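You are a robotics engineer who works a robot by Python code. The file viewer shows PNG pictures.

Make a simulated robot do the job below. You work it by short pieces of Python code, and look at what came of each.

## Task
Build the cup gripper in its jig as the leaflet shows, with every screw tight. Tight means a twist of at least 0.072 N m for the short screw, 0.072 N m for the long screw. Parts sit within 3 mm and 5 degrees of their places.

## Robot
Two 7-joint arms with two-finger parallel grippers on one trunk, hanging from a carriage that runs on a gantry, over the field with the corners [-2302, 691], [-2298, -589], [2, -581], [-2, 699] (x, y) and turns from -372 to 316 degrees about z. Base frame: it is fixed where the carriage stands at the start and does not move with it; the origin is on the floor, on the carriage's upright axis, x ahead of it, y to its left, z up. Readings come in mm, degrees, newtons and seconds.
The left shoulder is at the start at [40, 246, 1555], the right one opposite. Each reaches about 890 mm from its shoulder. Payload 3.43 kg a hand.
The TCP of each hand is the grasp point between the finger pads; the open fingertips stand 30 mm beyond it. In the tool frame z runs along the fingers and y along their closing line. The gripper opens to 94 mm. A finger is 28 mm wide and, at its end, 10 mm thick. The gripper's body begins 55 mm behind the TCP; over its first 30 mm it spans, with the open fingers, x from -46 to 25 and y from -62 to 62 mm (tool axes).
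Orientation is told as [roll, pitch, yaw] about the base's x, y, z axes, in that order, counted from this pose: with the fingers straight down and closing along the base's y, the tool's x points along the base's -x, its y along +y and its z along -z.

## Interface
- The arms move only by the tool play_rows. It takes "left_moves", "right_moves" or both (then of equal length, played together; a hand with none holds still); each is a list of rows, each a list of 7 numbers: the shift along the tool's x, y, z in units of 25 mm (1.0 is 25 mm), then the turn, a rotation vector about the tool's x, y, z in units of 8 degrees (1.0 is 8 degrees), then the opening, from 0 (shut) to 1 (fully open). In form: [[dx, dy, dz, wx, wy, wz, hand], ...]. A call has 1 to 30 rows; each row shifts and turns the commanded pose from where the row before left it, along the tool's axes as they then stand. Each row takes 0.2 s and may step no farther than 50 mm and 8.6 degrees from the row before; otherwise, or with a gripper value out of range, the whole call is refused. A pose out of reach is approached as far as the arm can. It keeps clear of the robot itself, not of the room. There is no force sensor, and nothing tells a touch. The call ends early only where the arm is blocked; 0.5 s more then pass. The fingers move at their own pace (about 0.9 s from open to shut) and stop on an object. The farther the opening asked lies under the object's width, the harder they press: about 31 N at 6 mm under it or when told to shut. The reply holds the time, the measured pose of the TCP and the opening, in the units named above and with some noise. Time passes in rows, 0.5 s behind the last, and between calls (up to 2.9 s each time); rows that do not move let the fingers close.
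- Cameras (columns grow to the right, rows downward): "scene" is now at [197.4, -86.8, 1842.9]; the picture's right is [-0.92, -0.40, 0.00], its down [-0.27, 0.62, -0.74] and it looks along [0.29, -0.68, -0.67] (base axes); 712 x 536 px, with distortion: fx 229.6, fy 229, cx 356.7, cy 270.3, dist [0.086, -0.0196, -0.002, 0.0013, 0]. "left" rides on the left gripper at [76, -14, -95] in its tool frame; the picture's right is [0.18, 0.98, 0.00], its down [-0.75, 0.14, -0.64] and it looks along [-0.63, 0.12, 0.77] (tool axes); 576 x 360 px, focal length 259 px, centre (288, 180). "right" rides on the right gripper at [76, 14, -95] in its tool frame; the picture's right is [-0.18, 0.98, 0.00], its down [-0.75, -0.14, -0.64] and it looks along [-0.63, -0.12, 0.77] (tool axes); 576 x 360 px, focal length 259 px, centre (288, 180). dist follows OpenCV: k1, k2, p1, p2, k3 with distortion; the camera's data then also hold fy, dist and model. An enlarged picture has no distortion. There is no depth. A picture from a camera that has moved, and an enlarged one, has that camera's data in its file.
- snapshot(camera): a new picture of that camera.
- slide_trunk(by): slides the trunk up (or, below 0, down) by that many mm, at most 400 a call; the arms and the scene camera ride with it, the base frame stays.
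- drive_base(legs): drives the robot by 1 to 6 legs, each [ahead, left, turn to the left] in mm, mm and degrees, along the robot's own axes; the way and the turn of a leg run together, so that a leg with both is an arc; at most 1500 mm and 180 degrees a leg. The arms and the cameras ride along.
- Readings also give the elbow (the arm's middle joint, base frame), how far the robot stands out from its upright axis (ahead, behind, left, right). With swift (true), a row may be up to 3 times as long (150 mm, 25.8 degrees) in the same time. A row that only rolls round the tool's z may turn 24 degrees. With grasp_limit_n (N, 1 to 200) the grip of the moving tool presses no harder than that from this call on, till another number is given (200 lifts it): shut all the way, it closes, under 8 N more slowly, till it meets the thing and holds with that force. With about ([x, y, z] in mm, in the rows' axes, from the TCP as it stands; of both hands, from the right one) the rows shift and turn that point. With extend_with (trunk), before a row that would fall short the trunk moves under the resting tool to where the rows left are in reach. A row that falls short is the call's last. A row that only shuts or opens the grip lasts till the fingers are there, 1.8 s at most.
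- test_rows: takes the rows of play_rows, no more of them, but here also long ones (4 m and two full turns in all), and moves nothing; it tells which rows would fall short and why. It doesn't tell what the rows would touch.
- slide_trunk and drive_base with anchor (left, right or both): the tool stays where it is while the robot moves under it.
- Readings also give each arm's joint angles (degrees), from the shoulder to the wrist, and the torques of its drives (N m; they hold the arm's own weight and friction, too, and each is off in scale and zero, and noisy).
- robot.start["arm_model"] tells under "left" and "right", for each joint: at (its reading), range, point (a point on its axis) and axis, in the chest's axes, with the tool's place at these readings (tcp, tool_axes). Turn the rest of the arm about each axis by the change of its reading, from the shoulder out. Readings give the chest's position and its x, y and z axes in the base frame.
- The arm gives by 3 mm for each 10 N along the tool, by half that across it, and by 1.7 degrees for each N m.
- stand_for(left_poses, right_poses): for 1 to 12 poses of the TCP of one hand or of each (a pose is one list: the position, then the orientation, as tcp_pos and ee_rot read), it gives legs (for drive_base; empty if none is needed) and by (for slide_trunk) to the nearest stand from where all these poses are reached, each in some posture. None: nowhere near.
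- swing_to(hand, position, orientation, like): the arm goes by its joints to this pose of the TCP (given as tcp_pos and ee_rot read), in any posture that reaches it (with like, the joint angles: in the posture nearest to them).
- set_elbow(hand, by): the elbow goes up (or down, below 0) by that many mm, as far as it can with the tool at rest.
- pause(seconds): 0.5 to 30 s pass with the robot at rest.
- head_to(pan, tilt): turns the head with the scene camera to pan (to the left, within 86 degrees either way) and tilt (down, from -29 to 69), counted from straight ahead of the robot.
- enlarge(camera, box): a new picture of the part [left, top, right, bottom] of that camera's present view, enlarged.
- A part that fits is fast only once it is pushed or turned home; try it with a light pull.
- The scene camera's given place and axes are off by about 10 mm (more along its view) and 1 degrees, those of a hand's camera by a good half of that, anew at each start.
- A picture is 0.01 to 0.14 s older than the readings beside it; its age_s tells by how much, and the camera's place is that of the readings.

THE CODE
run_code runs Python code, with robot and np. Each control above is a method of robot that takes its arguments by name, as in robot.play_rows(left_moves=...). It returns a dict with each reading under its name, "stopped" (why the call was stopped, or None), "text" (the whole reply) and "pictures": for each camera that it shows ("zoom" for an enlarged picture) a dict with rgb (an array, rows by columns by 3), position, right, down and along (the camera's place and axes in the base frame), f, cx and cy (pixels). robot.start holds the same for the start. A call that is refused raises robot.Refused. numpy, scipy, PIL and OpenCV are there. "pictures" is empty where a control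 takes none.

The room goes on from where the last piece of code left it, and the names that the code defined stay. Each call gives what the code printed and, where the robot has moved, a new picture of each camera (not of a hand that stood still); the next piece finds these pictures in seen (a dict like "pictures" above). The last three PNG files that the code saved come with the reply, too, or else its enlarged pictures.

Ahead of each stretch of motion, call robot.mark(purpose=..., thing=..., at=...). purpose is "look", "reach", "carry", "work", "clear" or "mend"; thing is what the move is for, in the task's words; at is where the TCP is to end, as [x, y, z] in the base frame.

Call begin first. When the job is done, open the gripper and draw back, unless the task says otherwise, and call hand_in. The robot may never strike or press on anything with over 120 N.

Request:
begin()

```text
The code runs in /workdir/runs/start0.
time_s: 0.0
left_tcp_pos: [459.2, -61.3, 1186.3]
left_ee_rot: [-0.1, -0.1, 0.0]
left_finger_gap: 94.1
left_joint angles: [25.0, -11.1, -42.3, 86.3, 22.7, -113.8, 21.8]
left_joint torques: [17.66, -9.55, 1.39, 9.52, -0.39, 0.03, 0.19]
left_elbow: [200.9, 161.0, 1269.4]
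right_tcp_pos: [302.4, -439.9, 1198.9]
right_ee_rot: [0.0, 0.0, 0.0]
right_finger_gap: 94.2
right_joint angles: [-25.0, 90.2, 6.6, 124.0, -74.5, -10.0, 122.7]
right_joint torques: [8.25, 14.19, 7.31, 1.59, -0.11, -0.05, -0.1]
right_elbow: [71.5, -584.0, 1545.4]
trunk travel left (down, up): [-708.0, 73.0]
robot x, y, heading: [2.2, -0.2, 0.2]
stands out: [509.0, 94.0, 313.0, 655.0]
chest position: [-0.5, 0.0, 1554.5]
chest axes: [[1.0, 0.0, 0.0], [0.0, 1.0, 0.0], [0.0, 0.0, 1.0]]
head pan, tilt: [-66.7, 42.2]
at 0 s; pictures: scene, right, left
```

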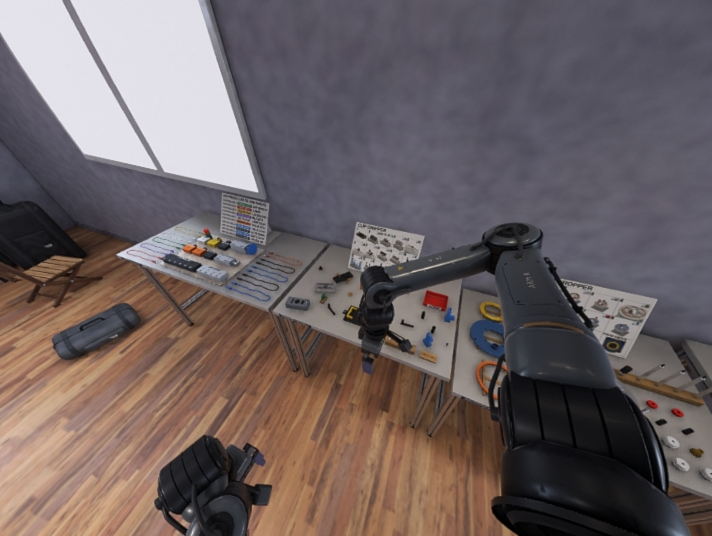

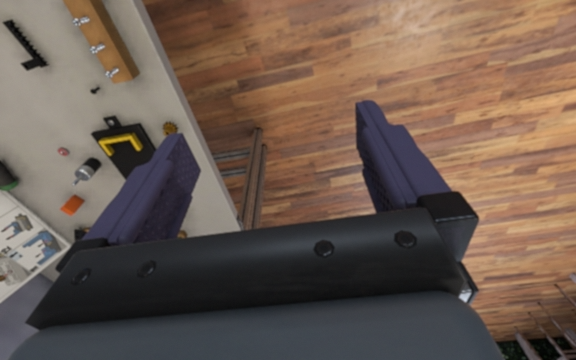

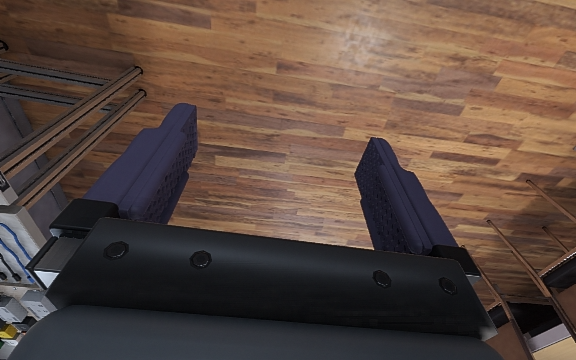

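```python
print(robot.start.keys())
print(robot.start['text'])
print(robot.start['arm_model'])
for k,v in robot.start['pictures'].items():
    print(k,{a:b for a,b in v.items() if a!='rgb'})
r=robot.enlarge(camera='scene',box=[335,210,440,290])
print(r['text'])
r=robot.enlarge(camera='scene',box=[270,240,470,390])
print(r['text'])
```

```text
dict_keys(['stopped', 'text', 'time_s', 'left_tcp_pos', 'left_ee_rot', 'left_finger_gap', 'left_joint angles', 'left_joint torques', 'left_elbow', 'right_tcp_pos', 'right_ee_rot', 'right_finger_gap', 'right_joint angles', 'right_joint torques', 'right_elbow', 'trunk travel left (down, up)', 'robot x, y, heading', 'stands out', 'chest position', 'chest axes', 'head pan, tilt', 'pictures', 'arm_model'])
time_s: 0.0
left_tcp_pos: [459.2, -61.3, 1186.3]
left_ee_rot: [-0.1, -0.1, 0.0]
left_finger_gap: 94.1
left_joint angles: [25.0, -11.1, -42.3, 86.3, 22.7, -113.8, 21.8]
left_joint torques: [17.66, -9.55, 1.39, 9.52, -0.39, 0.03, 0.19]
left_elbow: [200.9, 161.0, 1269.4]
right_tcp_pos: [302.4, -439.9, 1198.9]
right_ee_rot: [0.0, 0.0, 0.0]
right_finger_gap: 94.2
right_joint angles: [-25.0, 90.2, 6.6, 124.0, -74.5, -10.0, 122.7]
right_joint torques: [8.25, 14.19, 7.31, 1.59, -0.11, -0.05, -0.1]
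right_elbow: [71.5, -584.0, 1545.4]
trunk travel left (down, up): [-708.0, 73.0]
robot x, y, heading: [2.2, -0.2, 0.2]
stands out: [509.0, 94.0, 313.0, 655.0]
chest position: [-0.5, 0.0, 1554.5]
chest axes: [[1.0, 0.0, 0.0], [0.0, 1.0, 0.0], [0.0, 0.0, 1.0]]
head pan, tilt: [-66.7, 42.2]
{'left': {'at': [25.01, -11.09, -42.31, 86.34, 22.7, -113.8, 21.78], 'range': [[-66.0, 170.0], [-23.0, 147.0], [-147.0, 147.0], [2.0, 144.0], [-84.0, 84.0], [-115.0, 115.0], [-172.0, 172.0]], 'point': [[40.0, 173.2, 0.0], [40.0, 246.2, 0.0], [82.2, 226.6, -90.4], [199.8, 160.4, -287.8], [392.9, -34.4, -211.1], [459.3, -60.9, -179.5], [459.3, -60.9, -234.5]], 'axis': [[0.0, -1.0, 0.0], [0.9062, 0.0, 0.4228], [-0.4149, 0.1923, 0.8893], [-0.6701, -0.7257, -0.1557], [-0.3748, 0.1498, 0.9149], [-0.371, -0.9286, 0.0001], [-0.0001, 0.0001, 1.0]], 'slides': [False, False, False, False, False, False, False], 'tcp': [459.3, -60.9, -369.5], 'tool_axes': [[-1.0, 0.0, -0.0001], [0.0, 1.0, -0.0001], [0.0001, -0.0001, -1.0]]}, 'right': {'at': [-24.96, 90.19, 6.62, 123.97, -74.53, -9.99, 122.7], 'range': [[-66.0, 170.0], [-23.0, 147.0], [-147.0, 147.0], [2.0, 144.0], [-84.0, 84.0], [-115.0, 115.0], [-172.0, 172.0]], 'point': [[40.0, -173.2, 0.0], [40.0, -246.2, 0.0], [40.1, -347.8, 0.3], [70.1, -585.0, -8.8], [309.3, -452.6, -88.6], [302.0, -441.2, -165.6], [302.0, -441.2, -220.6]], 'axis': [[0.0, -1.0, 0.0], [-0.9066, 0.0, 0.422], [0.0014, -1.0, 0.0029], [0.3147, 0.0032, 0.9492], [0.5315, -0.8291, -0.1735], [0.8418, 0.5397, 0.0], [0.0, -0.0001, -1.0]], 'slides': [False, False, False, False, False, False, False], 'tcp': [302.0, -441.3, -355.6], 'tool_axes': [[-1.0, 0.0005, 0.0], [0.0005, 1.0, -0.0001], [0.0, -0.0001, -1.0]]}}
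scene {'position': array([ 197.4,  -86.8, 1842.9]), 'right': array([-0.9183, -0.3959,  0.    ]), 'down': array([-0.2662,  0.6174, -0.7402]), 'along': array([ 0.2931, -0.6798, -0.6723]), 'f': 229.6, 'cx': 356.7, 'cy': 270.3, 'fy': 229.0, 'dist': array([ 0.086 , -0.0196, -0.002 ,  0.0013,  0.    ]), 'model': 'radial', 'age_s': 0.026}
right {'position': array([ 225.3, -428.3, 1293.3]), 'right': array([ 1.846e-01,  9.828e-01, -6.000e-04]), 'down': array([ 0.754 , -0.1412,  0.6414]), 'along': array([ 0.6304, -0.1189, -0.7672]), 'f': 259.4, 'cx': 288.0, 'cy': 180.0, 'age_s': 0.032}
left {'position': array([ 383.9,  -75.8, 1280.4]), 'right': array([-1.827e-01,  9.832e-01, -1.000e-04]), 'down': array([0.7528, 0.14  , 0.6432]), 'along': array([ 0.6324,  0.1174, -0.7657]), 'f': 259.4, 'cx': 288.0, 'cy': 180.0, 'age_s': 0.027}
6.76 times; it has an f, cx and cy of its own
3.63 times; it has an f, cx and cy of its own
at 0 s; pictures: 002_zoom.png, 003_zoom.png
```

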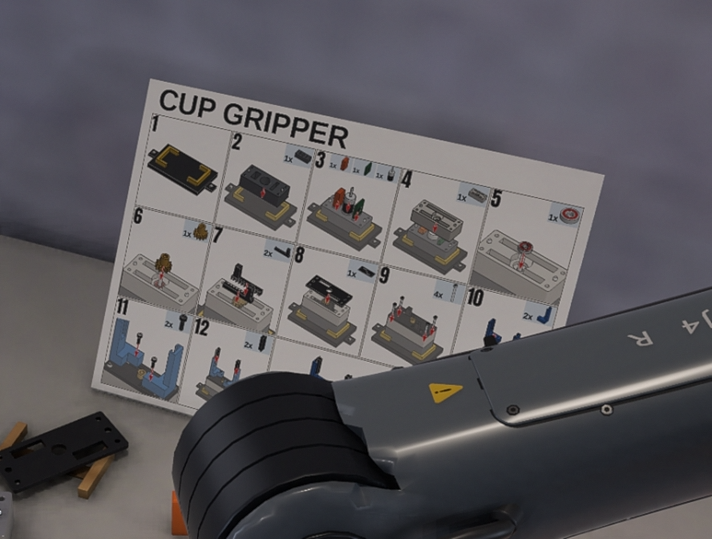

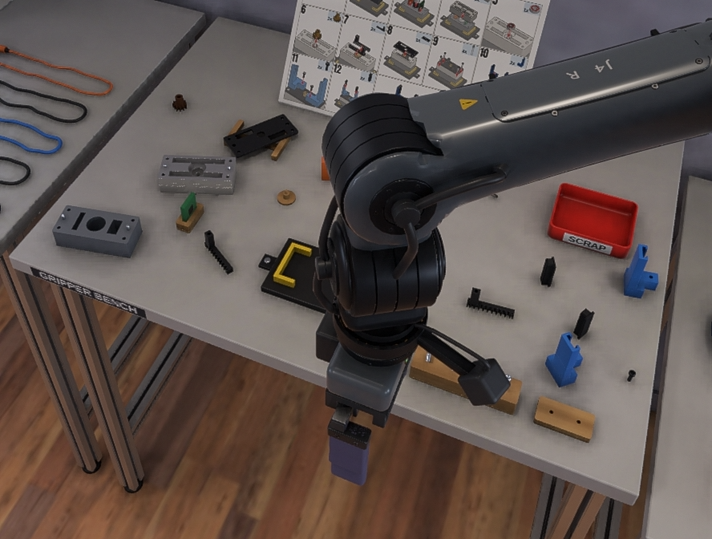

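```python
import cv2, os
from PIL import Image
from scipy.spatial.transform import Rotation as Rot
def ray(p,u,v):
    if 'dist' in p and p.get('dist') is not None and np.any(np.array(p['dist'])!=0):
        K=np.array([[p['f'],0,p['cx']],[0,p.get('fy',p['f']),p['cy']],[0,0,1]])
        x,y=cv2.undistortPointsIter(np.array([[[u,v]]],float),K,np.array(p['dist']),None,None,(cv2.TERM_CRITERIA_COUNT|cv2.TERM_CRITERIA_EPS,100,1e-9))[0,0]
    else:
        x=(u-p['cx'])/p['f']; y=(v-p['cy'])/p.get('fy',p['f'])
    d=np.array(p['along'])+x*np.array(p['right'])+y*np.array(p['down'])
    return np.array(p['position'],float),d/np.linalg.norm(d)
def onz(p,u,v,z):
    o,d=ray(p,u,v); return o+d*(z-o[2])/d[2]
def proj(p,X):
    X=np.array(X,float)-np.array(p['position'])
    x=X@p['right']/(X@p['along']); y=X@p['down']/(X@p['along'])
    if 'dist' in p and p.get('dist') is not None:
        k1,k2,p1,p2,k3=p['dist']; r2=x*x+y*y; k=1+k1*r2+k2*r2*r2+k3*r2**3
        x,y=x*k+2*p1*x*y+p2*(r2+2*x*x), y*k+p1*(r2+2*y*y)+2*p2*x*y
    return np.array([p['cx']+p['f']*x,p['cy']+p.get('fy',p['f'])*y])
def tri(obs):
    A=np.zeros((3,3));b=np.zeros(3)
    rs=[ray(*o) for o in obs]
    for o,d in rs:
        M=np.eye(3)-np.outer(d,d);A+=M;b+=M@o
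    X=np.linalg.solve(A,b)
    return X,[round(float(np.linalg.norm((np.eye(3)-np.outer(d,d))@(X-o))),2) for o,d in rs]
np.set_printoptions(precision=2,suppress=True,linewidth=160)
Z1=r['pictures']['zoom']; print({a:b for a,b in Z1.items() if a!='rgb'})
P0=robot.start['pictures']
print(os.listdir('.'))
# rack end
print(tri([(Z1,469,300),(P0['right'],28,66)]))
print(tri([(Z1,267,261),(P0['right'],111,122)]))
for z in (750,800,850):
    print(z,[onz(Z1,u,v,z) for u,v in [(10,258),(637,497),(218,17),(683,145),(290,265)]])
r=robot.enlarge(camera='right',box=[0,0,288,180])
r=robot.enlarge(camera='right',box=[0,130,288,310])
```

```text
{'position': array([ 197.4,  -86.8, 1842.9]), 'right': array([-0.92, -0.4 ,  0.  ]), 'down': array([-0.27,  0.62, -0.74]), 'along': array([ 0.29, -0.68, -0.67]), 'f': 832.4, 'cx': 310.4, 'cy': 110.8, 'age_s': 0.026}
['now.json', '.link', '.new', '.mark', '.shown', 'printed.txt', 'pics']
(array([ 250.7 , -658.14, 1061.97]), [0.25, 0.25])
(array([ 307.24, -437.91, 1304.42]), [80.8, 80.8])
750 [array([ 983.1 , -668.83,  750.  ]), array([  -7.8 , -677.18,  750.  ]), array([  986.2 , -1395.98,   750.  ]), array([   -3.05, -1380.23,   750.  ]), array([ 556.95, -837.16,  750.  ])]
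800 [array([ 947.15, -642.2 ,  800.  ]), array([   1.59, -650.17,  800.  ]), array([  950.12, -1336.08,   800.  ]), array([    6.12, -1321.05,   800.  ]), array([ 540.51, -802.83,  800.  ])]
850 [array([ 911.21, -615.57,  850.  ]), array([  10.98, -623.16,  850.  ]), array([  914.03, -1276.19,   850.  ]), array([   15.29, -1261.88,   850.  ]), array([ 524.06, -768.5 ,  850.  ])]
at 0 s; pictures: 004_zoom.png, 005_zoom.png
```

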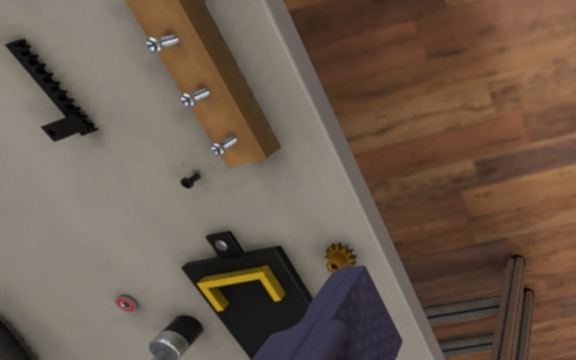

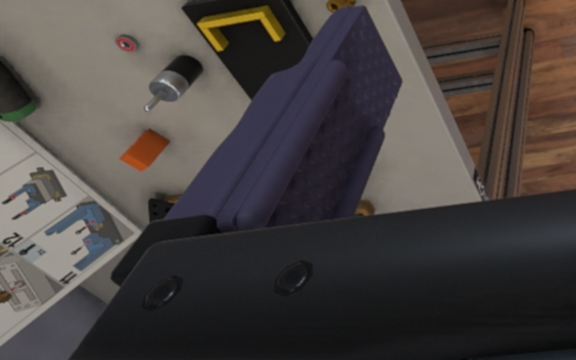

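```python
print(tri([(Z1,279,103),(P0['right'],71,247)]))
print(tri([(Z1,514,314),(P0['right'],8,22)]))
print(tri([(Z1,323,160),(P0['right'],75,198)]))
for z in (750,800,850,900):
    print(z,onz(Z1,514,314,z),onz(P0['right'],8,22,z),onz(Z1,279,103,z),onz(P0['right'],71,247,z))
    print('   edge',onz(P0['right'],143,0,z),onz(P0['right'],240,225,z))
print(open('now.json').read()[:1500])
r=robot.enlarge(camera='scene',box=[350,218,390,248])
r=robot.enlarge(camera='scene',box=[385,224,425,254])
r=robot.enlarge(camera='scene',box=[345,240,395,275])
```

```text
(array([  654.44, -1036.38,   911.45]), [10.63, 10.63])
(array([ 209.36, -719.31,  983.34]), [8.55, 8.55])
(array([  560.2 , -1001.75,   843.25]), [8.92, 8.92])
750 [ 201.89 -888.76  750.  ] [ 212.1 -941.8  750. ] [  739.83 -1188.38   750.  ] [  831.6  -1311.93   750.  ]
   edge [ 227.1  -683.95  750.  ] [ 827.6  -697.75  750.  ]
800 [ 201.69 -852.07  800.  ] [ 213.31 -894.54  800.  ] [  715.01 -1137.99   800.  ] [  775.8  -1230.61   800.  ]
   edge [ 226.93 -660.43  800.  ] [ 772.17 -672.95  800.  ]
850 [ 201.48 -815.38  850.  ] [ 214.53 -847.28  850.  ] [  690.2  -1087.59   850.  ] [  720.   -1149.29   850.  ]
   edge [ 226.76 -636.9   850.  ] [ 716.74 -648.15  850.  ]
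900 [ 201.28 -778.69  900.  ] [ 215.74 -800.02  900.  ] [  665.38 -1037.19   900.  ] [  664.2  -1067.97   900.  ]
   edge [ 226.6  -613.37  900.  ] [ 661.31 -623.36  900.  ]
{"scene": "pics/001_scene", "right": "pics/001_right", "left": "pics/001_left"}
at 0 s; pictures: 006_zoom.png, 007_zoom.png, 008_zoom.png
```

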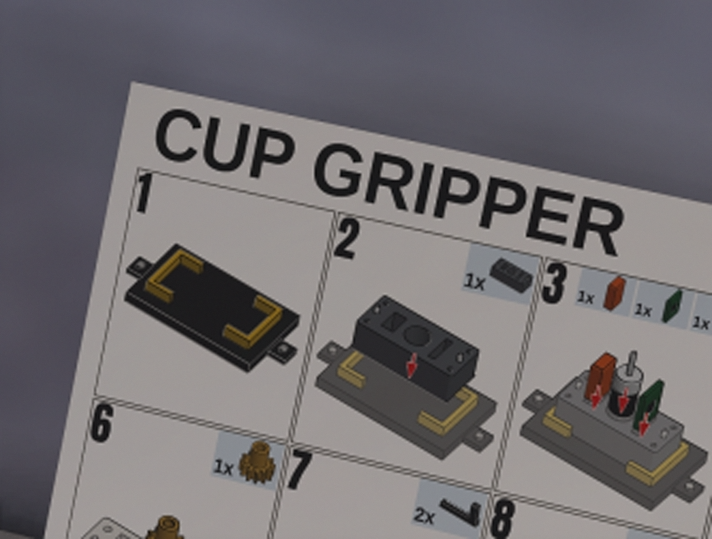

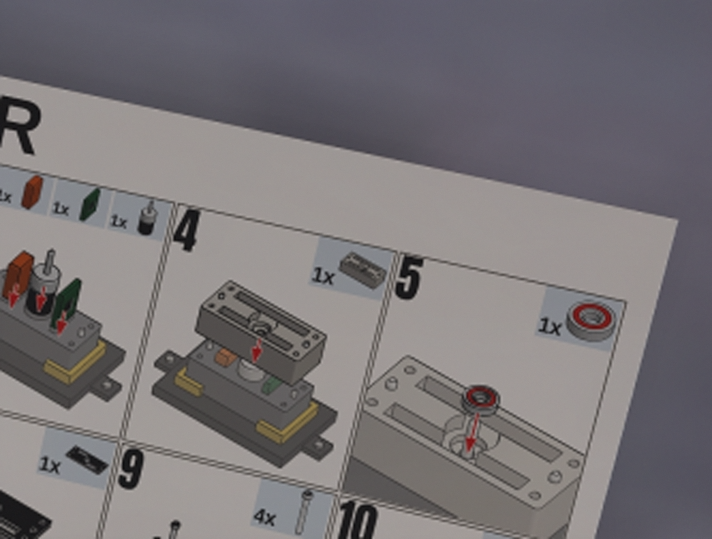

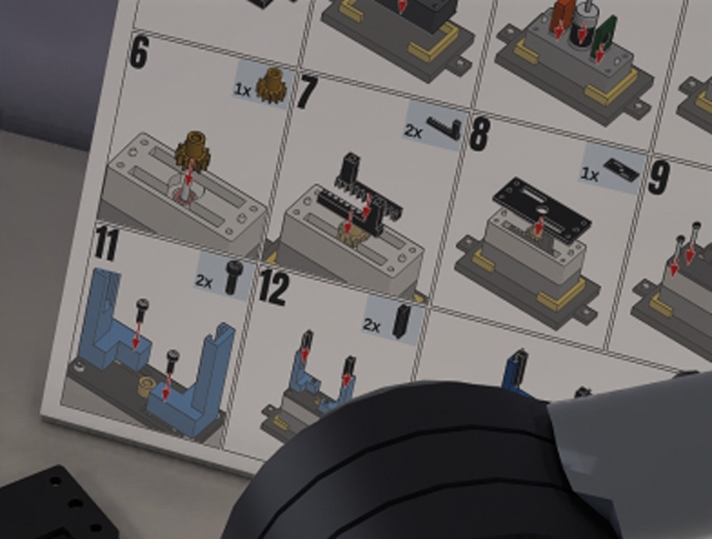

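```python
import time
r=robot.enlarge(camera='scene',box=[260,290,340,390]); Za=r['pictures']['zoom']
r=robot.enlarge(camera='scene',box=[390,350,480,450]); Zb=r['pictures']['zoom']
print(onz(Z1,133,490,0),onz(Z1,90,470,0))
print(onz(P0['right'],258,129,0),onz(P0['right'],264,145,0))
```

```text
[ 868.37 -660.34    0.  ] [ 980.44 -660.18   -0.  ]
[ 892.5  -724.83    0.  ] [1000.33 -717.32    0.  ]
at 0 s; pictures: 009_zoom.png, 010_zoom.png
```

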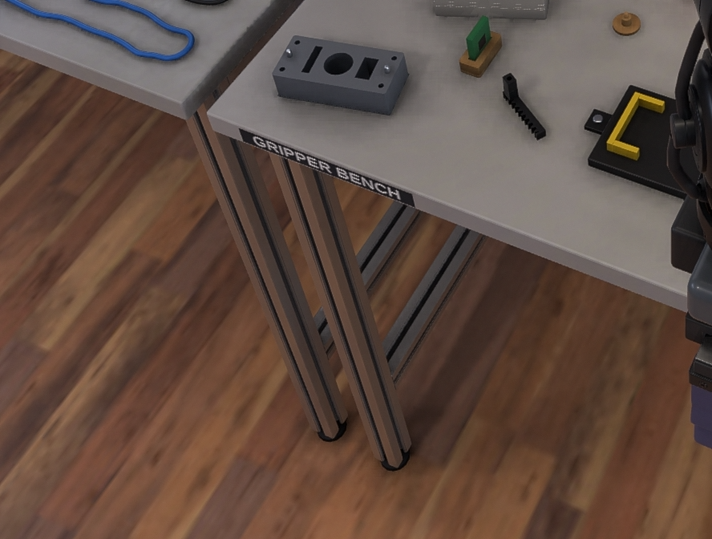

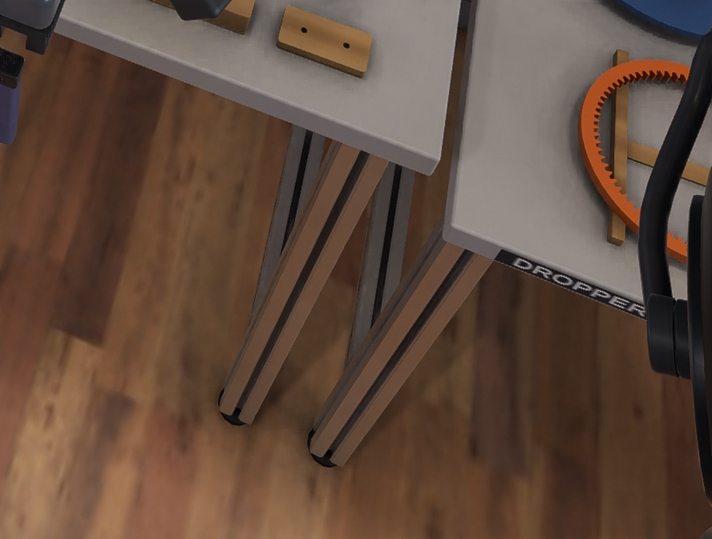

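```python
print(onz(Za,395,455,0),onz(Zb,237,408,0))
for z in (820,850,880): print(z,onz(Za,207,112,z),onz(Zb,438,160,z))
items={'base':(97,230),'mid':(197,176),'cover':(260,135),'pcb':(190,215),'rackA':(218,253),'brown':(180,103),'tan':(286,198),'jig':(320,280),'rackB':(492,305),'pad1':(548,274),'pad2':(584,326),'fing1':(641,280),'fing2':(565,370),'scr':(631,376),'blk':(563,418),'tray':(594,220),'leafL':(279,103)}
for k,(u,v) in items.items(): print(k,onz(Z1,u,v,860))
print(robot.stand_for(left_poses=[[800,-700,900,0,0,-90],[450,-750,950,0,0,-90],[650,-980,900,0,0,-90]],right_poses=[[450,-750,950,0,0,-90],[80,-750,900,0,0,-90],[80,-950,900,0,0,-90]]))
```

```text
[ 876.39 -674.55   -0.  ] [  39.32 -677.18    0.  ]
820 [ 936.7  -634.36  820.  ] [   5.02 -641.59  820.  ]
850 [ 915.02 -618.3   850.  ] [  10.67 -625.31  850.  ]
880 [ 893.34 -602.24  880.  ] [  16.31 -609.04  880.  ]
base [ 816.72 -705.48  860.  ]
mid [ 732.21 -864.08  860.  ]
cover [ 680.42 -990.45  860.  ]
pcb [ 701.86 -787.4   860.  ]
rackA [ 627.55 -739.46  860.  ]
brown [  846.57 -1007.95   860.  ]
tan [ 580.33 -877.9   860.  ]
jig [ 470.26 -754.45  860.  ]
rackB [ 233.06 -810.47  860.  ]
pad1 [ 171.9  -894.55  860.  ]
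pad2 [ 109.14 -826.89  860.  ]
fing1 [  47.2  -936.83  860.  ]
fing2 [ 120.46 -749.45  860.  ]
scr [  40.03 -774.71  860.  ]
blk [ 110.27 -681.53  860.  ]
tray [  127.54 -1024.07   860.  ]
leafL [  685.23 -1077.51   860.  ]
{'stopped': None, 'text': 'legs: None\nby: None', 'legs': None, 'by': None, 'pictures': {}}
at 0 s; pictures: scene
```

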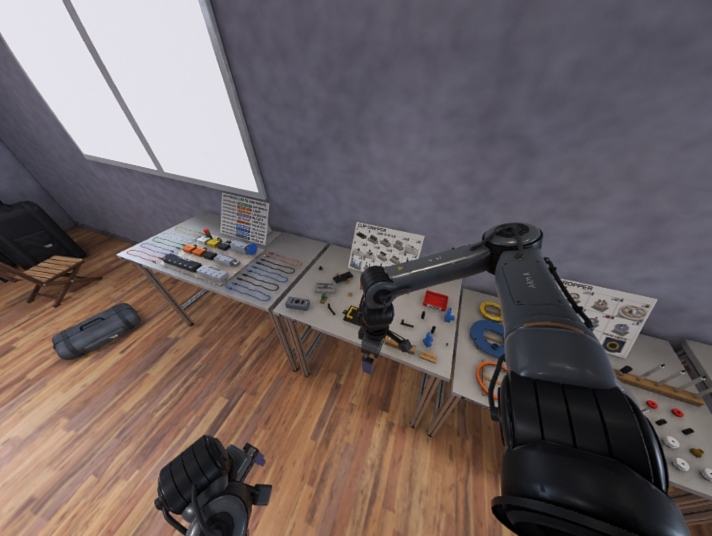

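```python
from scipy.optimize import least_squares
AM=robot.start['arm_model']
R0=np.diag([-1.,1,-1])
def rpy2R(rpy): return Rot.from_euler('xyz',rpy,degrees=True).as_matrix()@R0
def R2rpy(R): return Rot.from_matrix(R@R0.T).as_euler('xyz',degrees=True)
def Rz(a): return Rot.from_euler('z',a,degrees=True).as_matrix()
def rodr(ax,a):
    K=np.array([[0,-ax[2],ax[1]],[ax[2],0,-ax[0]],[-ax[1],ax[0],0]]); return np.eye(3)+np.sin(a)*K+(1-np.cos(a))*K@K
MOD={h:dict(at=np.array(AM[h]['at']),rng=np.array(AM[h]['range']),pt=np.array(AM[h]['point']),ax=np.array(AM[h]['axis'])/np.linalg.norm(AM[h]['axis'],axis=1)[:,None],tcp=np.array(AM[h]['tcp']),Rt=Rot.from_matrix(np.array(AM[h]['tool_axes']).T).as_matrix()) for h in AM}
def fk(h,q,full=False):
    m=MOD[h];R=np.eye(3);t=np.zeros(3);pts=[];axs=[]
    for i in range(7):
        pts.append(R@m['pt'][i]+t);axs.append(R@m['ax'][i])
        Ri=rodr(m['ax'][i],np.radians(q[i]-m['at'][i]))
        t=t+R@(m['pt'][i]-Ri@m['pt'][i]);R=R@Ri
    if full: return R@m['tcp']+t,R@m['Rt'],np.array(pts),np.array(axs)
    return R@m['tcp']+t,R@m['Rt']
def ik(h,p,R,q0,margin=3,it=60):
    m=MOD[h];q=np.array(q0,float);lo=m['rng'][:,0]+margin;hi=m['rng'][:,1]-margin
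    q=np.clip(q,lo,hi)
    for k in range(it):
        pp,RR,pts,axs=fk(h,q,True)
        e=np.r_[p-pp,200*Rot.from_matrix(R@RR.T).as_rotvec()]
        if np.linalg.norm(e)<0.2: break
        J=np.vstack([np.cross(axs,pp-pts).T,200*axs.T])
        act=np.ones(7)
        for _ in range(3):
            Ja=J*act
            dq=np.degrees(Ja.T@np.linalg.solve(Ja@Ja.T+400*np.eye(6),e))
            bad=((q<=lo+1e-6)&(dq<0))|((q>=hi-1e-6)&(dq>0))
            if not bad.any(): break
            act[bad]=0
        s=np.abs(dq).max()
        if s>15:dq*=15/s
        q=np.clip(q+dq,lo,hi)
    return q,np.linalg.norm(e)
def tochest(stand,p,R):
    x,y,hd,z=stand; Rc=Rz(hd); return Rc.T@(np.array(p,float)-[x,y,z]),Rc.T@R
rng=np.random.default_rng(0)
def reach(h,stand,p,rpy,n=4,q0=None):
    pc,Rc=tochest(stand,p,rpy2R(rpy));best=None
    for k in range(n):
        s=(MOD[h]['at'] if q0 is None else q0) if k==0 else rng.uniform(MOD[h]['rng'][:,0],MOD[h]['rng'][:,1])*0.7
        q,e=ik(h,pc,Rc,s)
        if best is None or e<best[1]:best=(q,e)
        if e<0.5:break
    return best
for stand in [(0,-580,-30,1400),(0,-580,-45,1400),(0,-580,-60,1400),(0,-580,-45,1300),(0,-500,-45,1350),(0,-580,-20,1300)]:
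    print(stand)
    for h,p in [('left',[817,-705,880]),('left',[732,-864,880]),('left',[680,-990,880]),('left',[470,-754,900]),('left',[470,-754,1100]),('left',[120,-750,880]),('right',[470,-754,900]),('right',[470,-754,1100]),('right',[120,-750,880]),('right',[47,-937,880])]:
        print('  ',h,p,[int(reach(h,stand,p,[0,0,y])[1]) for y in (-180,-135,-90,-45,0,45,90,135)])
```

```text
(0, -580, -30, 1400)
   left [817, -705, 880] [81, 81, 80, 81, 82, 81, 81, 81]
   left [732, -864, 880] [92, 92, 93, 92, 92, 90, 90, 90]
   left [680, -990, 880] [131, 132, 131, 131, 131, 132, 131, 134]
   left [470, -754, 900] [0, 0, 0, 0, 0, 0, 0, 0]
   left [470, -754, 1100] [0, 0, 48, 0, 48, 48, 0, 0]
   left [120, -750, 880] [0, 0, 0, 0, 0, 0, 0, 0]
   right [470, -754, 900] [0, 0, 0, 0, 0, 0, 0, 0]
   right [470, -754, 1100] [0, 24, 24, 24, 24, 24, 0, 0]
   right [120, -750, 880] [0, 0, 0, 0, 0, 0, 0, 0]
   right [47, -937, 880] [0, 0, 0, 0, 0, 0, 0, 0]
(0, -580, -45, 1400)
   left [817, -705, 880] [37, 37, 37, 37, 37, 36, 37, 37]
   left [732, -864, 880] [44, 43, 43, 44, 45, 45, 44, 43]
   left [680, -990, 880] [82, 81, 82, 82, 79, 81, 82, 80]
   left [470, -754, 900] [0, 0, 0, 0, 0, 0, 0, 0]
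   left [470, -754, 1100] [0, 8, 58, 58, 58, 58, 8, 0]
   left [120, -750, 880] [0, 0, 0, 0, 0, 0, 0, 0]
   right [470, -754, 900] [54, 37, 41, 36, 36, 36, 36, 36]
   right [470, -754, 1100] [50, 26, 50, 50, 26, 26, 26, 65]
   right [120, -750, 880] [0, 0, 0, 0, 0, 0, 0, 0]
   right [47, -937, 880] [0, 0, 0, 0, 0, 0, 0, 0]
(0, -580, -60, 1400)
   left [817, -705, 880] [0, 0, 0, 0, 0, 0, 0, 7]
   left [732, -864, 880] [1, 1, 1, 1, 1, 1, 1, 1]
   left [680, -990, 880] [36, 35, 35, 35, 35, 34, 35, 35]
   left [470, -754, 900] [0, 0, 0, 0, 0, 0, 0, 0]
   left [470, -754, 1100] [0, 0, 0, 60, 0, 0, 0, 0]
   left [120, -750, 880] [0, 0, 0, 0, 0, 0, 0, 0]
   right [470, -754, 900] [86, 85, 87, 86, 86, 87, 199, 86]
   right [470, -754, 1100] [87, 87, 87, 87, 87, 87, 87, 87]
   right [120, -750, 880] [0, 0, 0, 0, 0, 0, 0, 5]
   right [47, -937, 880] [0, 0, 0, 0, 0, 0, 0, 0]
(0, -580, -45, 1300)
   left [817, -705, 880] [5, 5, 5, 5, 5, 5, 5, 5]
   left [732, -864, 880] [13, 13, 13, 23, 13, 13, 23, 25]
   left [680, -990, 880] [51, 51, 51, 52, 51, 52, 51, 51]
   left [470, -754, 900] [0, 0, 8, 0, 8, 0, 8, 12]
   left [470, -754, 1100] [64, 0, 0, 0, 89, 0, 106, 0]
   left [120, -750, 880] [1, 1, 0, 1, 0, 1, 14, 70]
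   right [470, -754, 900] [46, 47, 47, 47, 31, 31, 142, 56]
   right [470, -754, 1100] [77, 76, 126, 136, 76, 25, 25, 76]
   right [120, -750, 880] [6, 0, 0, 59, 0, 0, 0, 0]
   right [47, -937, 880] [0, 0, 0, 0, 38, 0, 0, 0]
(0, -500, -45, 1350)
   left [817, -705, 880] [47, 46, 47, 45, 46, 46, 46, 48]
   left [732, -864, 880] [66, 66, 66, 68, 66, 66, 68, 68]
   left [680, -990, 880] [112, 112, 112, 113, 113, 112, 112, 113]
   left [470, -754, 900] [0, 0, 0, 0, 0, 0, 0, 0]
   left [470, -754, 1100] [41, 0, 41, 41, 72, 72, 41, 73]
   left [120, -750, 880] [0, 0, 0, 0, 0, 0, 0, 38]
   right [470, -754, 900] [20, 20, 20, 20, 20, 20, 110, 19]
   right [470, -754, 1100] [43, 9, 42, 39, 42, 136, 9, 43]
   right [120, -750, 880] [0, 0, 0, 0, 0, 0, 0, 0]
   right [47, -937, 880] [0, 0, 0, 0, 0, 0, 0, 0]
(0, -580, -20, 1300)
   left [817, -705, 880] [84, 83, 81, 84, 80, 83, 84, 83]
   left [732, -864, 880] [95, 95, 96, 96, 95, 93, 94, 96]
   left [680, -990, 880] [144, 150, 144, 140, 147, 138, 142, 154]
   left [470, -754, 900] [0, 0, 0, 0, 0, 0, 0, 0]
   left [470, -754, 1100] [0, 84, 83, 0, 84, 84, 84, 84]
   left [120, -750, 880] [0, 0, 0, 0, 0, 0, 0, 30]
   right [470, -754, 900] [0, 0, 0, 0, 0, 0, 0, 61]
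   right [470, -754, 1100] [88, 84, 85, 0, 0, 85, 86, 84]
   right [120, -750, 880] [0, 0, 0, 0, 49, 0, 0, 0]
   right [47, -937, 880] [18, 10, 10, 10, 10, 10, 10, 10]
at 0 s; pictures: none, as the robot has not moved
```

```python
robot.mark(purpose='reach',thing='gripper bench, base housing',at=[-60,-790,1186])
r=robot.drive_base(legs=[[0,0,-90],[330,0,0]])
print(r['text'])
r=robot.head_to(pan=50,tilt=52)
print(r['text'])
```

```text
time_s: 6.2
left_tcp_pos: [-57.4, -788.6, 1185.6]
left_ee_rot: [0.0, -0.1, -89.6]
left_finger_gap: 94.1
left_joint angles: [25.0, -11.1, -42.3, 86.3, 22.7, -113.8, 21.8]
left_joint torques: [17.9, -9.21, 1.85, 9.26, -0.32, 0.11, 0.08]
left_elbow: [162.8, -527.9, 1267.3]
right_tcp_pos: [-437.7, -633.0, 1200.1]
right_ee_rot: [0.0, 0.0, -89.6]
right_finger_gap: 94.2
right_joint angles: [-25.0, 90.2, 6.6, 124.0, -74.5, -10.0, 122.7]
right_joint torques: [8.5, 13.92, 7.47, 1.82, -0.1, -0.11, -0.09]
right_elbow: [-581.6, -401.0, 1545.8]
trunk travel left (down, up): [-708.0, 73.0]
robot x, y, heading: [2.4, -328.7, -89.5]
stands out: [509.0, 94.0, 313.0, 655.0]
chest position: [1.5, -329.1, 1555.3]
chest axes: [[0.0054, -1.0, 0.0001], [1.0, 0.0054, 0.0], [0.0, 0.0001, 1.0]]
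head pan, tilt: [-66.7, 42.2]
time_s: 8.6
left_tcp_pos: [-57.3, -789.1, 1185.6]
left_ee_rot: [0.0, -0.1, -89.6]
left_finger_gap: 94.1
left_joint angles: [25.0, -11.1, -42.3, 86.3, 22.7, -113.8, 21.8]
left_joint torques: [17.55, -9.53, 1.23, 9.76, -0.41, 0.08, 0.15]
left_elbow: [164.0, -529.9, 1267.8]
right_tcp_pos: [-437.7, -633.5, 1200.1]
right_ee_rot: [0.0, 0.0, -89.6]
right_finger_gap: 94.2
right_joint angles: [-25.0, 90.2, 6.6, 124.0, -74.5, -10.0, 122.7]
right_joint torques: [8.15, 14.32, 7.31, 1.49, -0.1, -0.09, -0.06]
right_elbow: [-581.6, -401.0, 1545.8]
trunk travel left (down, up): [-708.0, 73.0]
robot x, y, heading: [2.4, -329.2, -89.5]
stands out: [509.0, 94.0, 313.0, 655.0]
chest position: [1.5, -329.5, 1555.3]
chest axes: [[0.0054, -1.0, 0.0], [1.0, 0.0054, 0.0], [0.0, 0.0, 1.0]]
head pan, tilt: [49.9, 51.9]
at 9 s; pictures: scene, right, left
```

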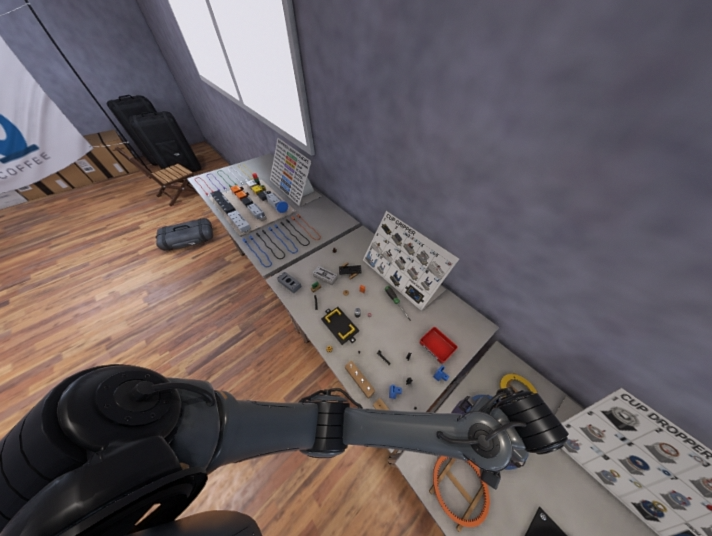

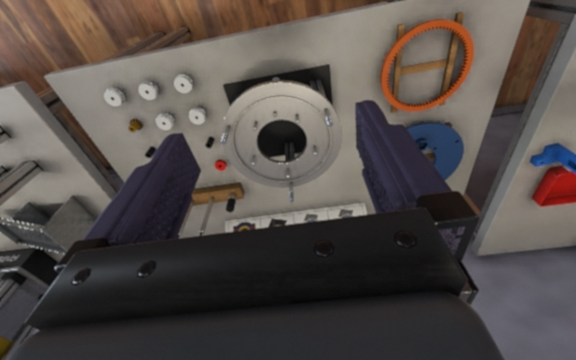

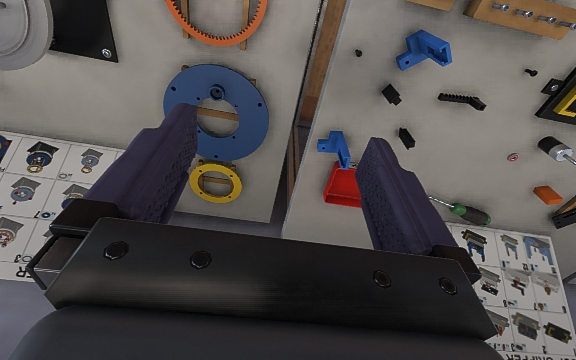

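```python
S1=dict(seen)
def zoom(cam,box):
    return robot.enlarge(camera=cam,box=[float(b) for b in box])['pictures']['zoom']
L1=zoom('scene',[355,208,465,312])
T1=zoom('scene',[270,245,390,335])
T2=zoom('scene',[315,310,465,420])
```

```text
at 9 s; pictures: 016_zoom.png, 017_zoom.png, 018_zoom.png
```

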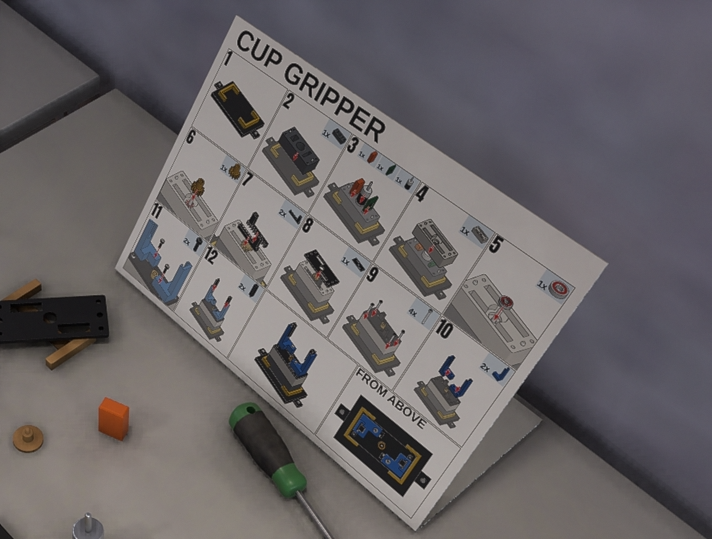

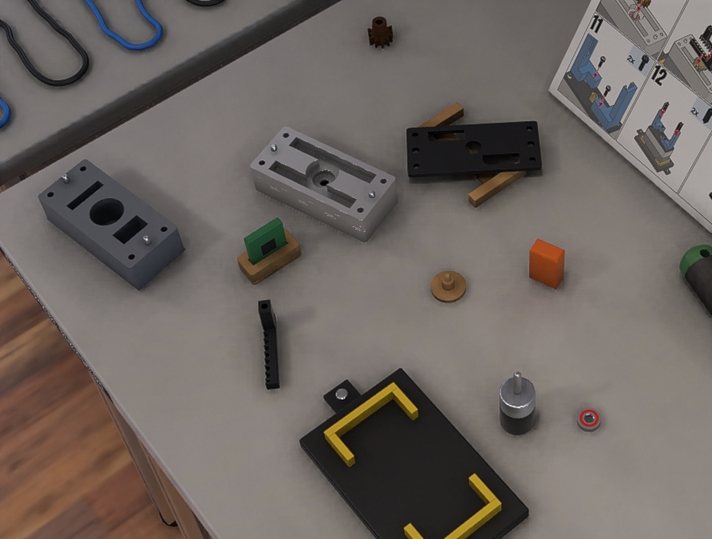

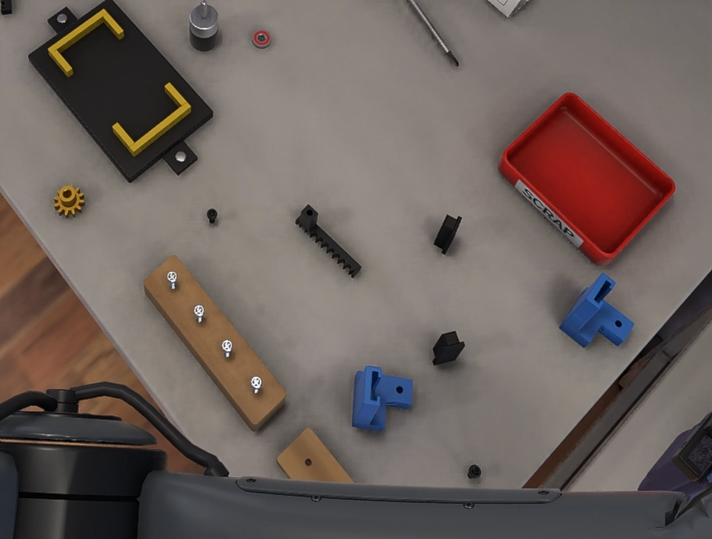

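```python
# leaflet plane from corners in L1
cL=np.float32([[236,16],[607,265],[416,531],[116,269]])
W,H=1800,1200
dst=np.float32([[0,0],[W,0],[W,H],[0,H]])
Hm=cv2.getPerspectiveTransform(cL,dst)
rect=cv2.warpPerspective(L1['rgb'],Hm,(W,H),flags=cv2.INTER_CUBIC)
# average several shots to reduce noise
acc=[rect.astype(float)]
for k in range(5):
    z=zoom('scene',[355,208,465,312]); acc.append(cv2.warpPerspective(z['rgb'],Hm,(W,H),flags=cv2.INTER_CUBIC).astype(float))
rect=np.clip(np.mean(acc,0)*1.45,0,255).astype(np.uint8)
Image.fromarray(rect).save('leaf.png')
```

```text
at 9 s; pictures: leaf.png
```

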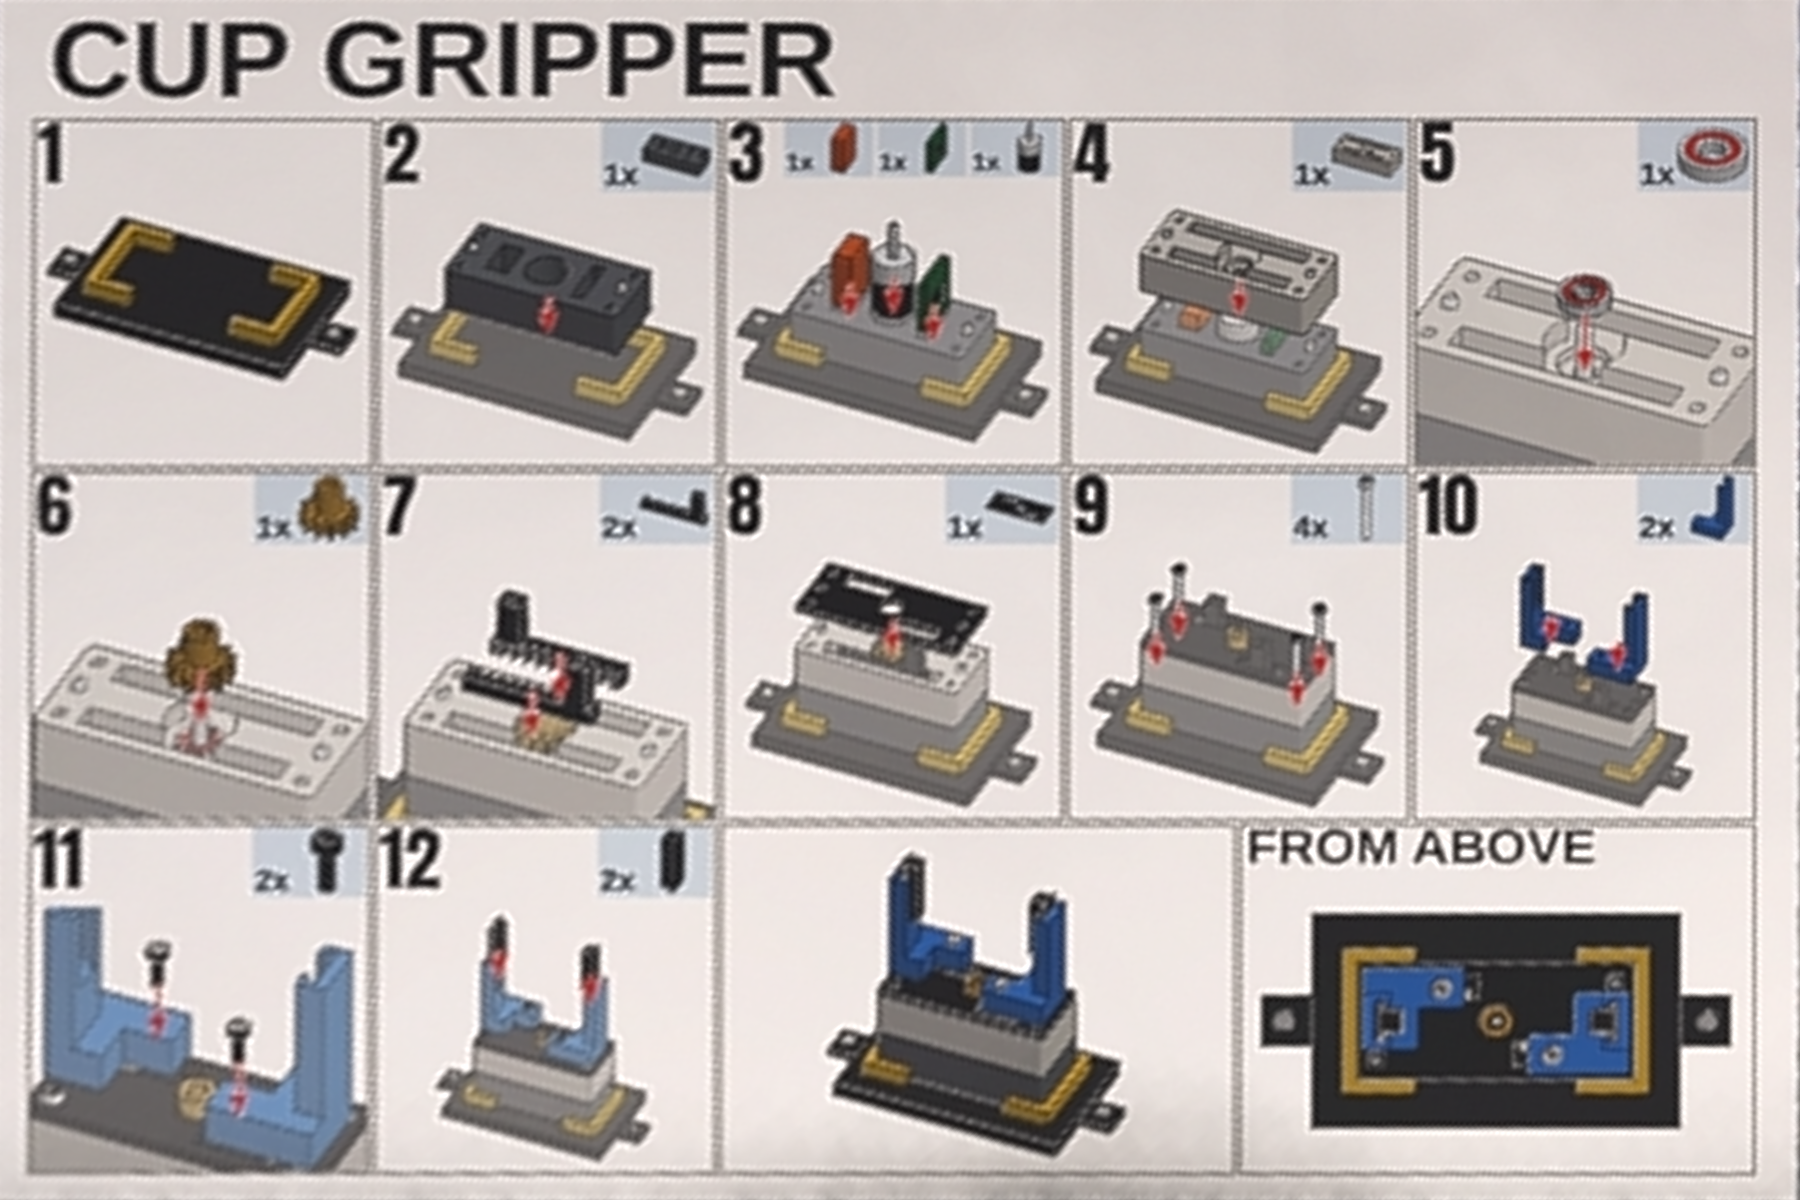

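```python
A1=zoom('left',[440,0,576,85])
A2=zoom('left',[345,20,495,125])
A3=zoom('left',[440,130,576,240])
```

```text
at 9 s; pictures: 024_zoom.png, 025_zoom.png, 026_zoom.png
```

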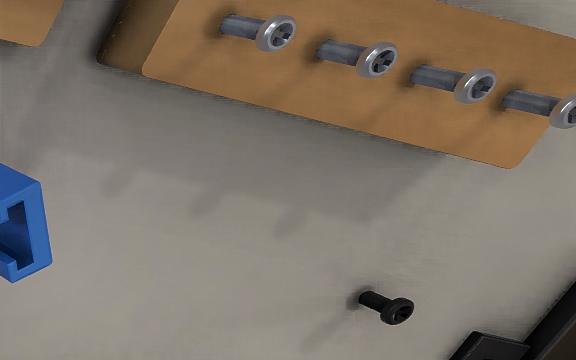

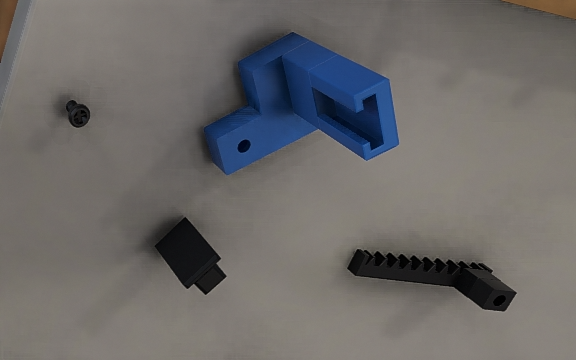

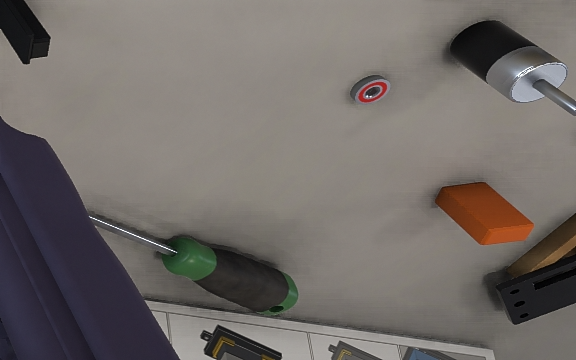

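```python
B1=zoom('scene',[275,258,345,312])
B2=zoom('scene',[325,243,385,298])
B3=zoom('scene',[318,302,388,358])
```

```text
at 9 s; pictures: 027_zoom.png, 028_zoom.png, 029_zoom.png
```

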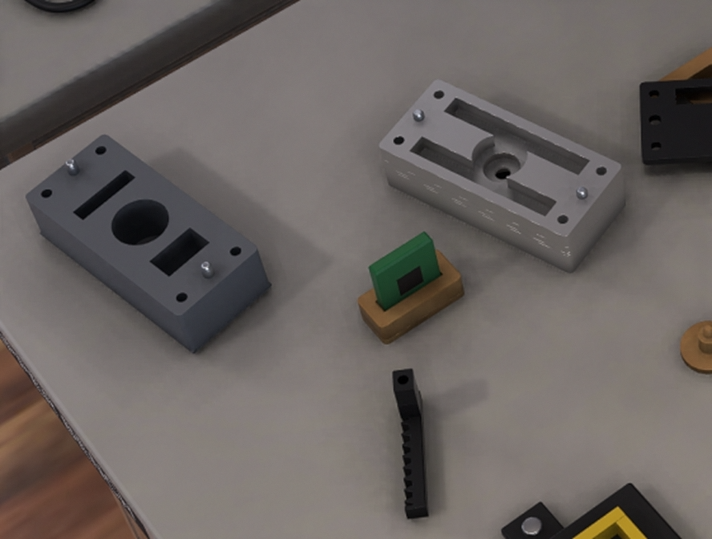

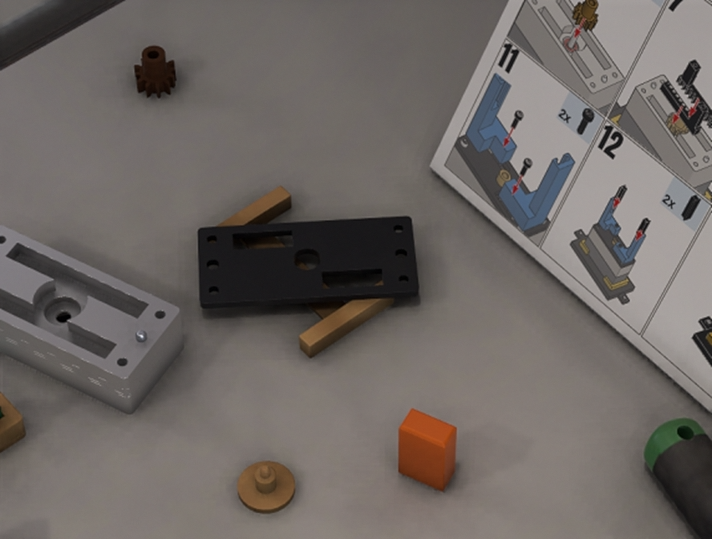

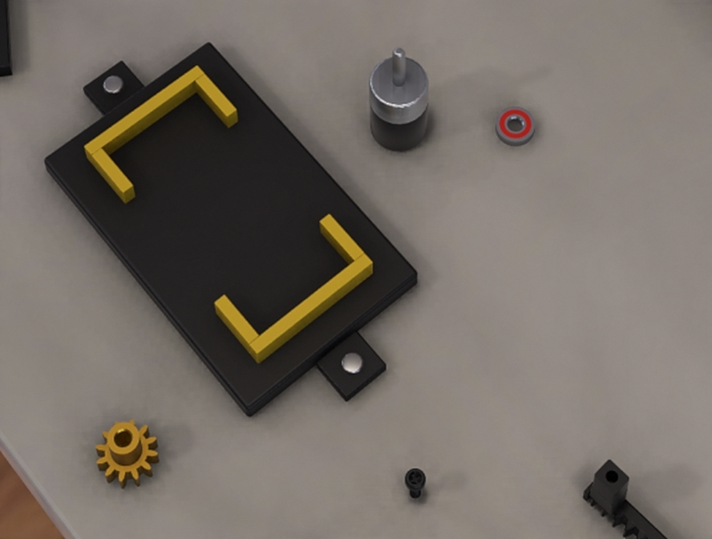

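```python
t0=time.time()
rs=[robot.snapshot(camera='left') for k in range(8)]
print(time.time()-t0, rs[0].keys()); print(rs[0]['text'])
np.set_printoptions(precision=4)
for x in rs:
    p=x['pictures']['left']; print(p['position'],p['right'],p['along'],p['f'])
for k in range(4):
    p=zoom('left',[0,0,96,60]); print(p['position'],p['right'],p['along'],p['f'],p['cx'],p['cy'],p['rgb'].shape)
for k in range(3):
    p=zoom('scene',[300,300,400,375]); print(p['position'],p['right'],p['along'],p['f'],p['cx'],p['cy'],p['rgb'].shape)
print(robot.test_rows(left_moves=[[0,0,0,0,0,0,1]]))
np.set_printoptions(precision=2)
Image.fromarray(p['rgb'][:8,:8]).save('x.png')
```

```text
4.214123725891113 dict_keys(['stopped', 'text', 'taken', 'pictures'])
taken
[ -70.3 -713.2 1280.6] [ 0.9817  0.1905 -0.0001] [ 0.1222 -0.6303 -0.7666] 259.4
[ -70.3 -713.2 1280.6] [ 0.9817  0.1905 -0.0001] [ 0.1222 -0.6303 -0.7666] 259.4
[ -70.3 -713.2 1280.6] [ 0.9817  0.1905 -0.0001] [ 0.1222 -0.6303 -0.7666] 259.4
[ -70.3 -713.2 1280.6] [ 0.9817  0.1905 -0.0001] [ 0.1222 -0.6303 -0.7666] 259.4
[ -70.3 -713.2 1280.6] [ 0.9817  0.1905 -0.0001] [ 0.1222 -0.6303 -0.7666] 259.4
[ -70.3 -713.2 1280.6] [ 0.9817  0.1905 -0.0001] [ 0.1222 -0.6303 -0.7666] 259.4
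[ -70.3 -713.2 1280.6] [ 0.9817  0.1905 -0.0001] [ 0.1222 -0.6303 -0.7666] 259.4
[ -70.3 -713.2 1280.6] [ 0.9817  0.1905 -0.0001] [ 0.1222 -0.6303 -0.7666] 259.4
[ -70.3 -713.2 1280.6] [ 0.9817  0.1905 -0.0001] [ 0.1222 -0.6303 -0.7666] 1556.5 1728.0 1080.0 (360, 576, 3)
[ -70.3 -713.2 1280.6] [ 0.9817  0.1905 -0.0001] [ 0.1222 -0.6303 -0.7666] 1556.5 1728.0 1080.0 (360, 576, 3)
[ -70.3 -713.2 1280.6] [ 0.9817  0.1905 -0.0001] [ 0.1222 -0.6303 -0.7666] 1556.5 1728.0 1080.0 (360, 576, 3)
[ -70.3 -713.2 1280.6] [ 0.9817  0.1905 -0.0001] [ 0.1222 -0.6303 -0.7666] 1556.5 1728.0 1080.0 (360, 576, 3)
[  66.9 -544.1 1827.7] [-0.6401 -0.7683  0.    ] [ 0.4738 -0.3948 -0.7872] 1643.5 403.4 -207.3 (539, 712, 3)
[  66.9 -544.1 1827.7] [-0.6401 -0.7683  0.    ] [ 0.4738 -0.3948 -0.7872] 1643.5 403.4 -207.3 (539, 712, 3)
[  66.9 -544.1 1827.7] [-0.6401 -0.7683  0.    ] [ 0.4738 -0.3948 -0.7872] 1643.5 403.4 -207.3 (539, 712, 3)
{'stopped': None, 'text': 'every row is in reach', 'every row is in reach': '', 'pictures': {}}
at 9 s; pictures: scene, x.png
```

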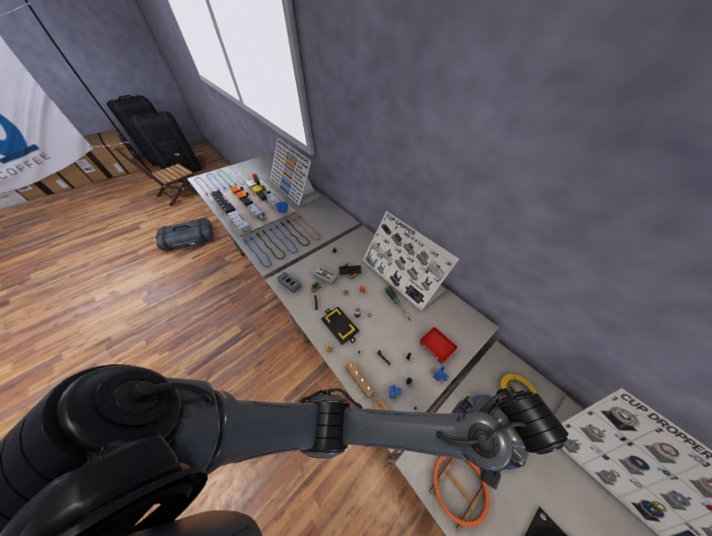

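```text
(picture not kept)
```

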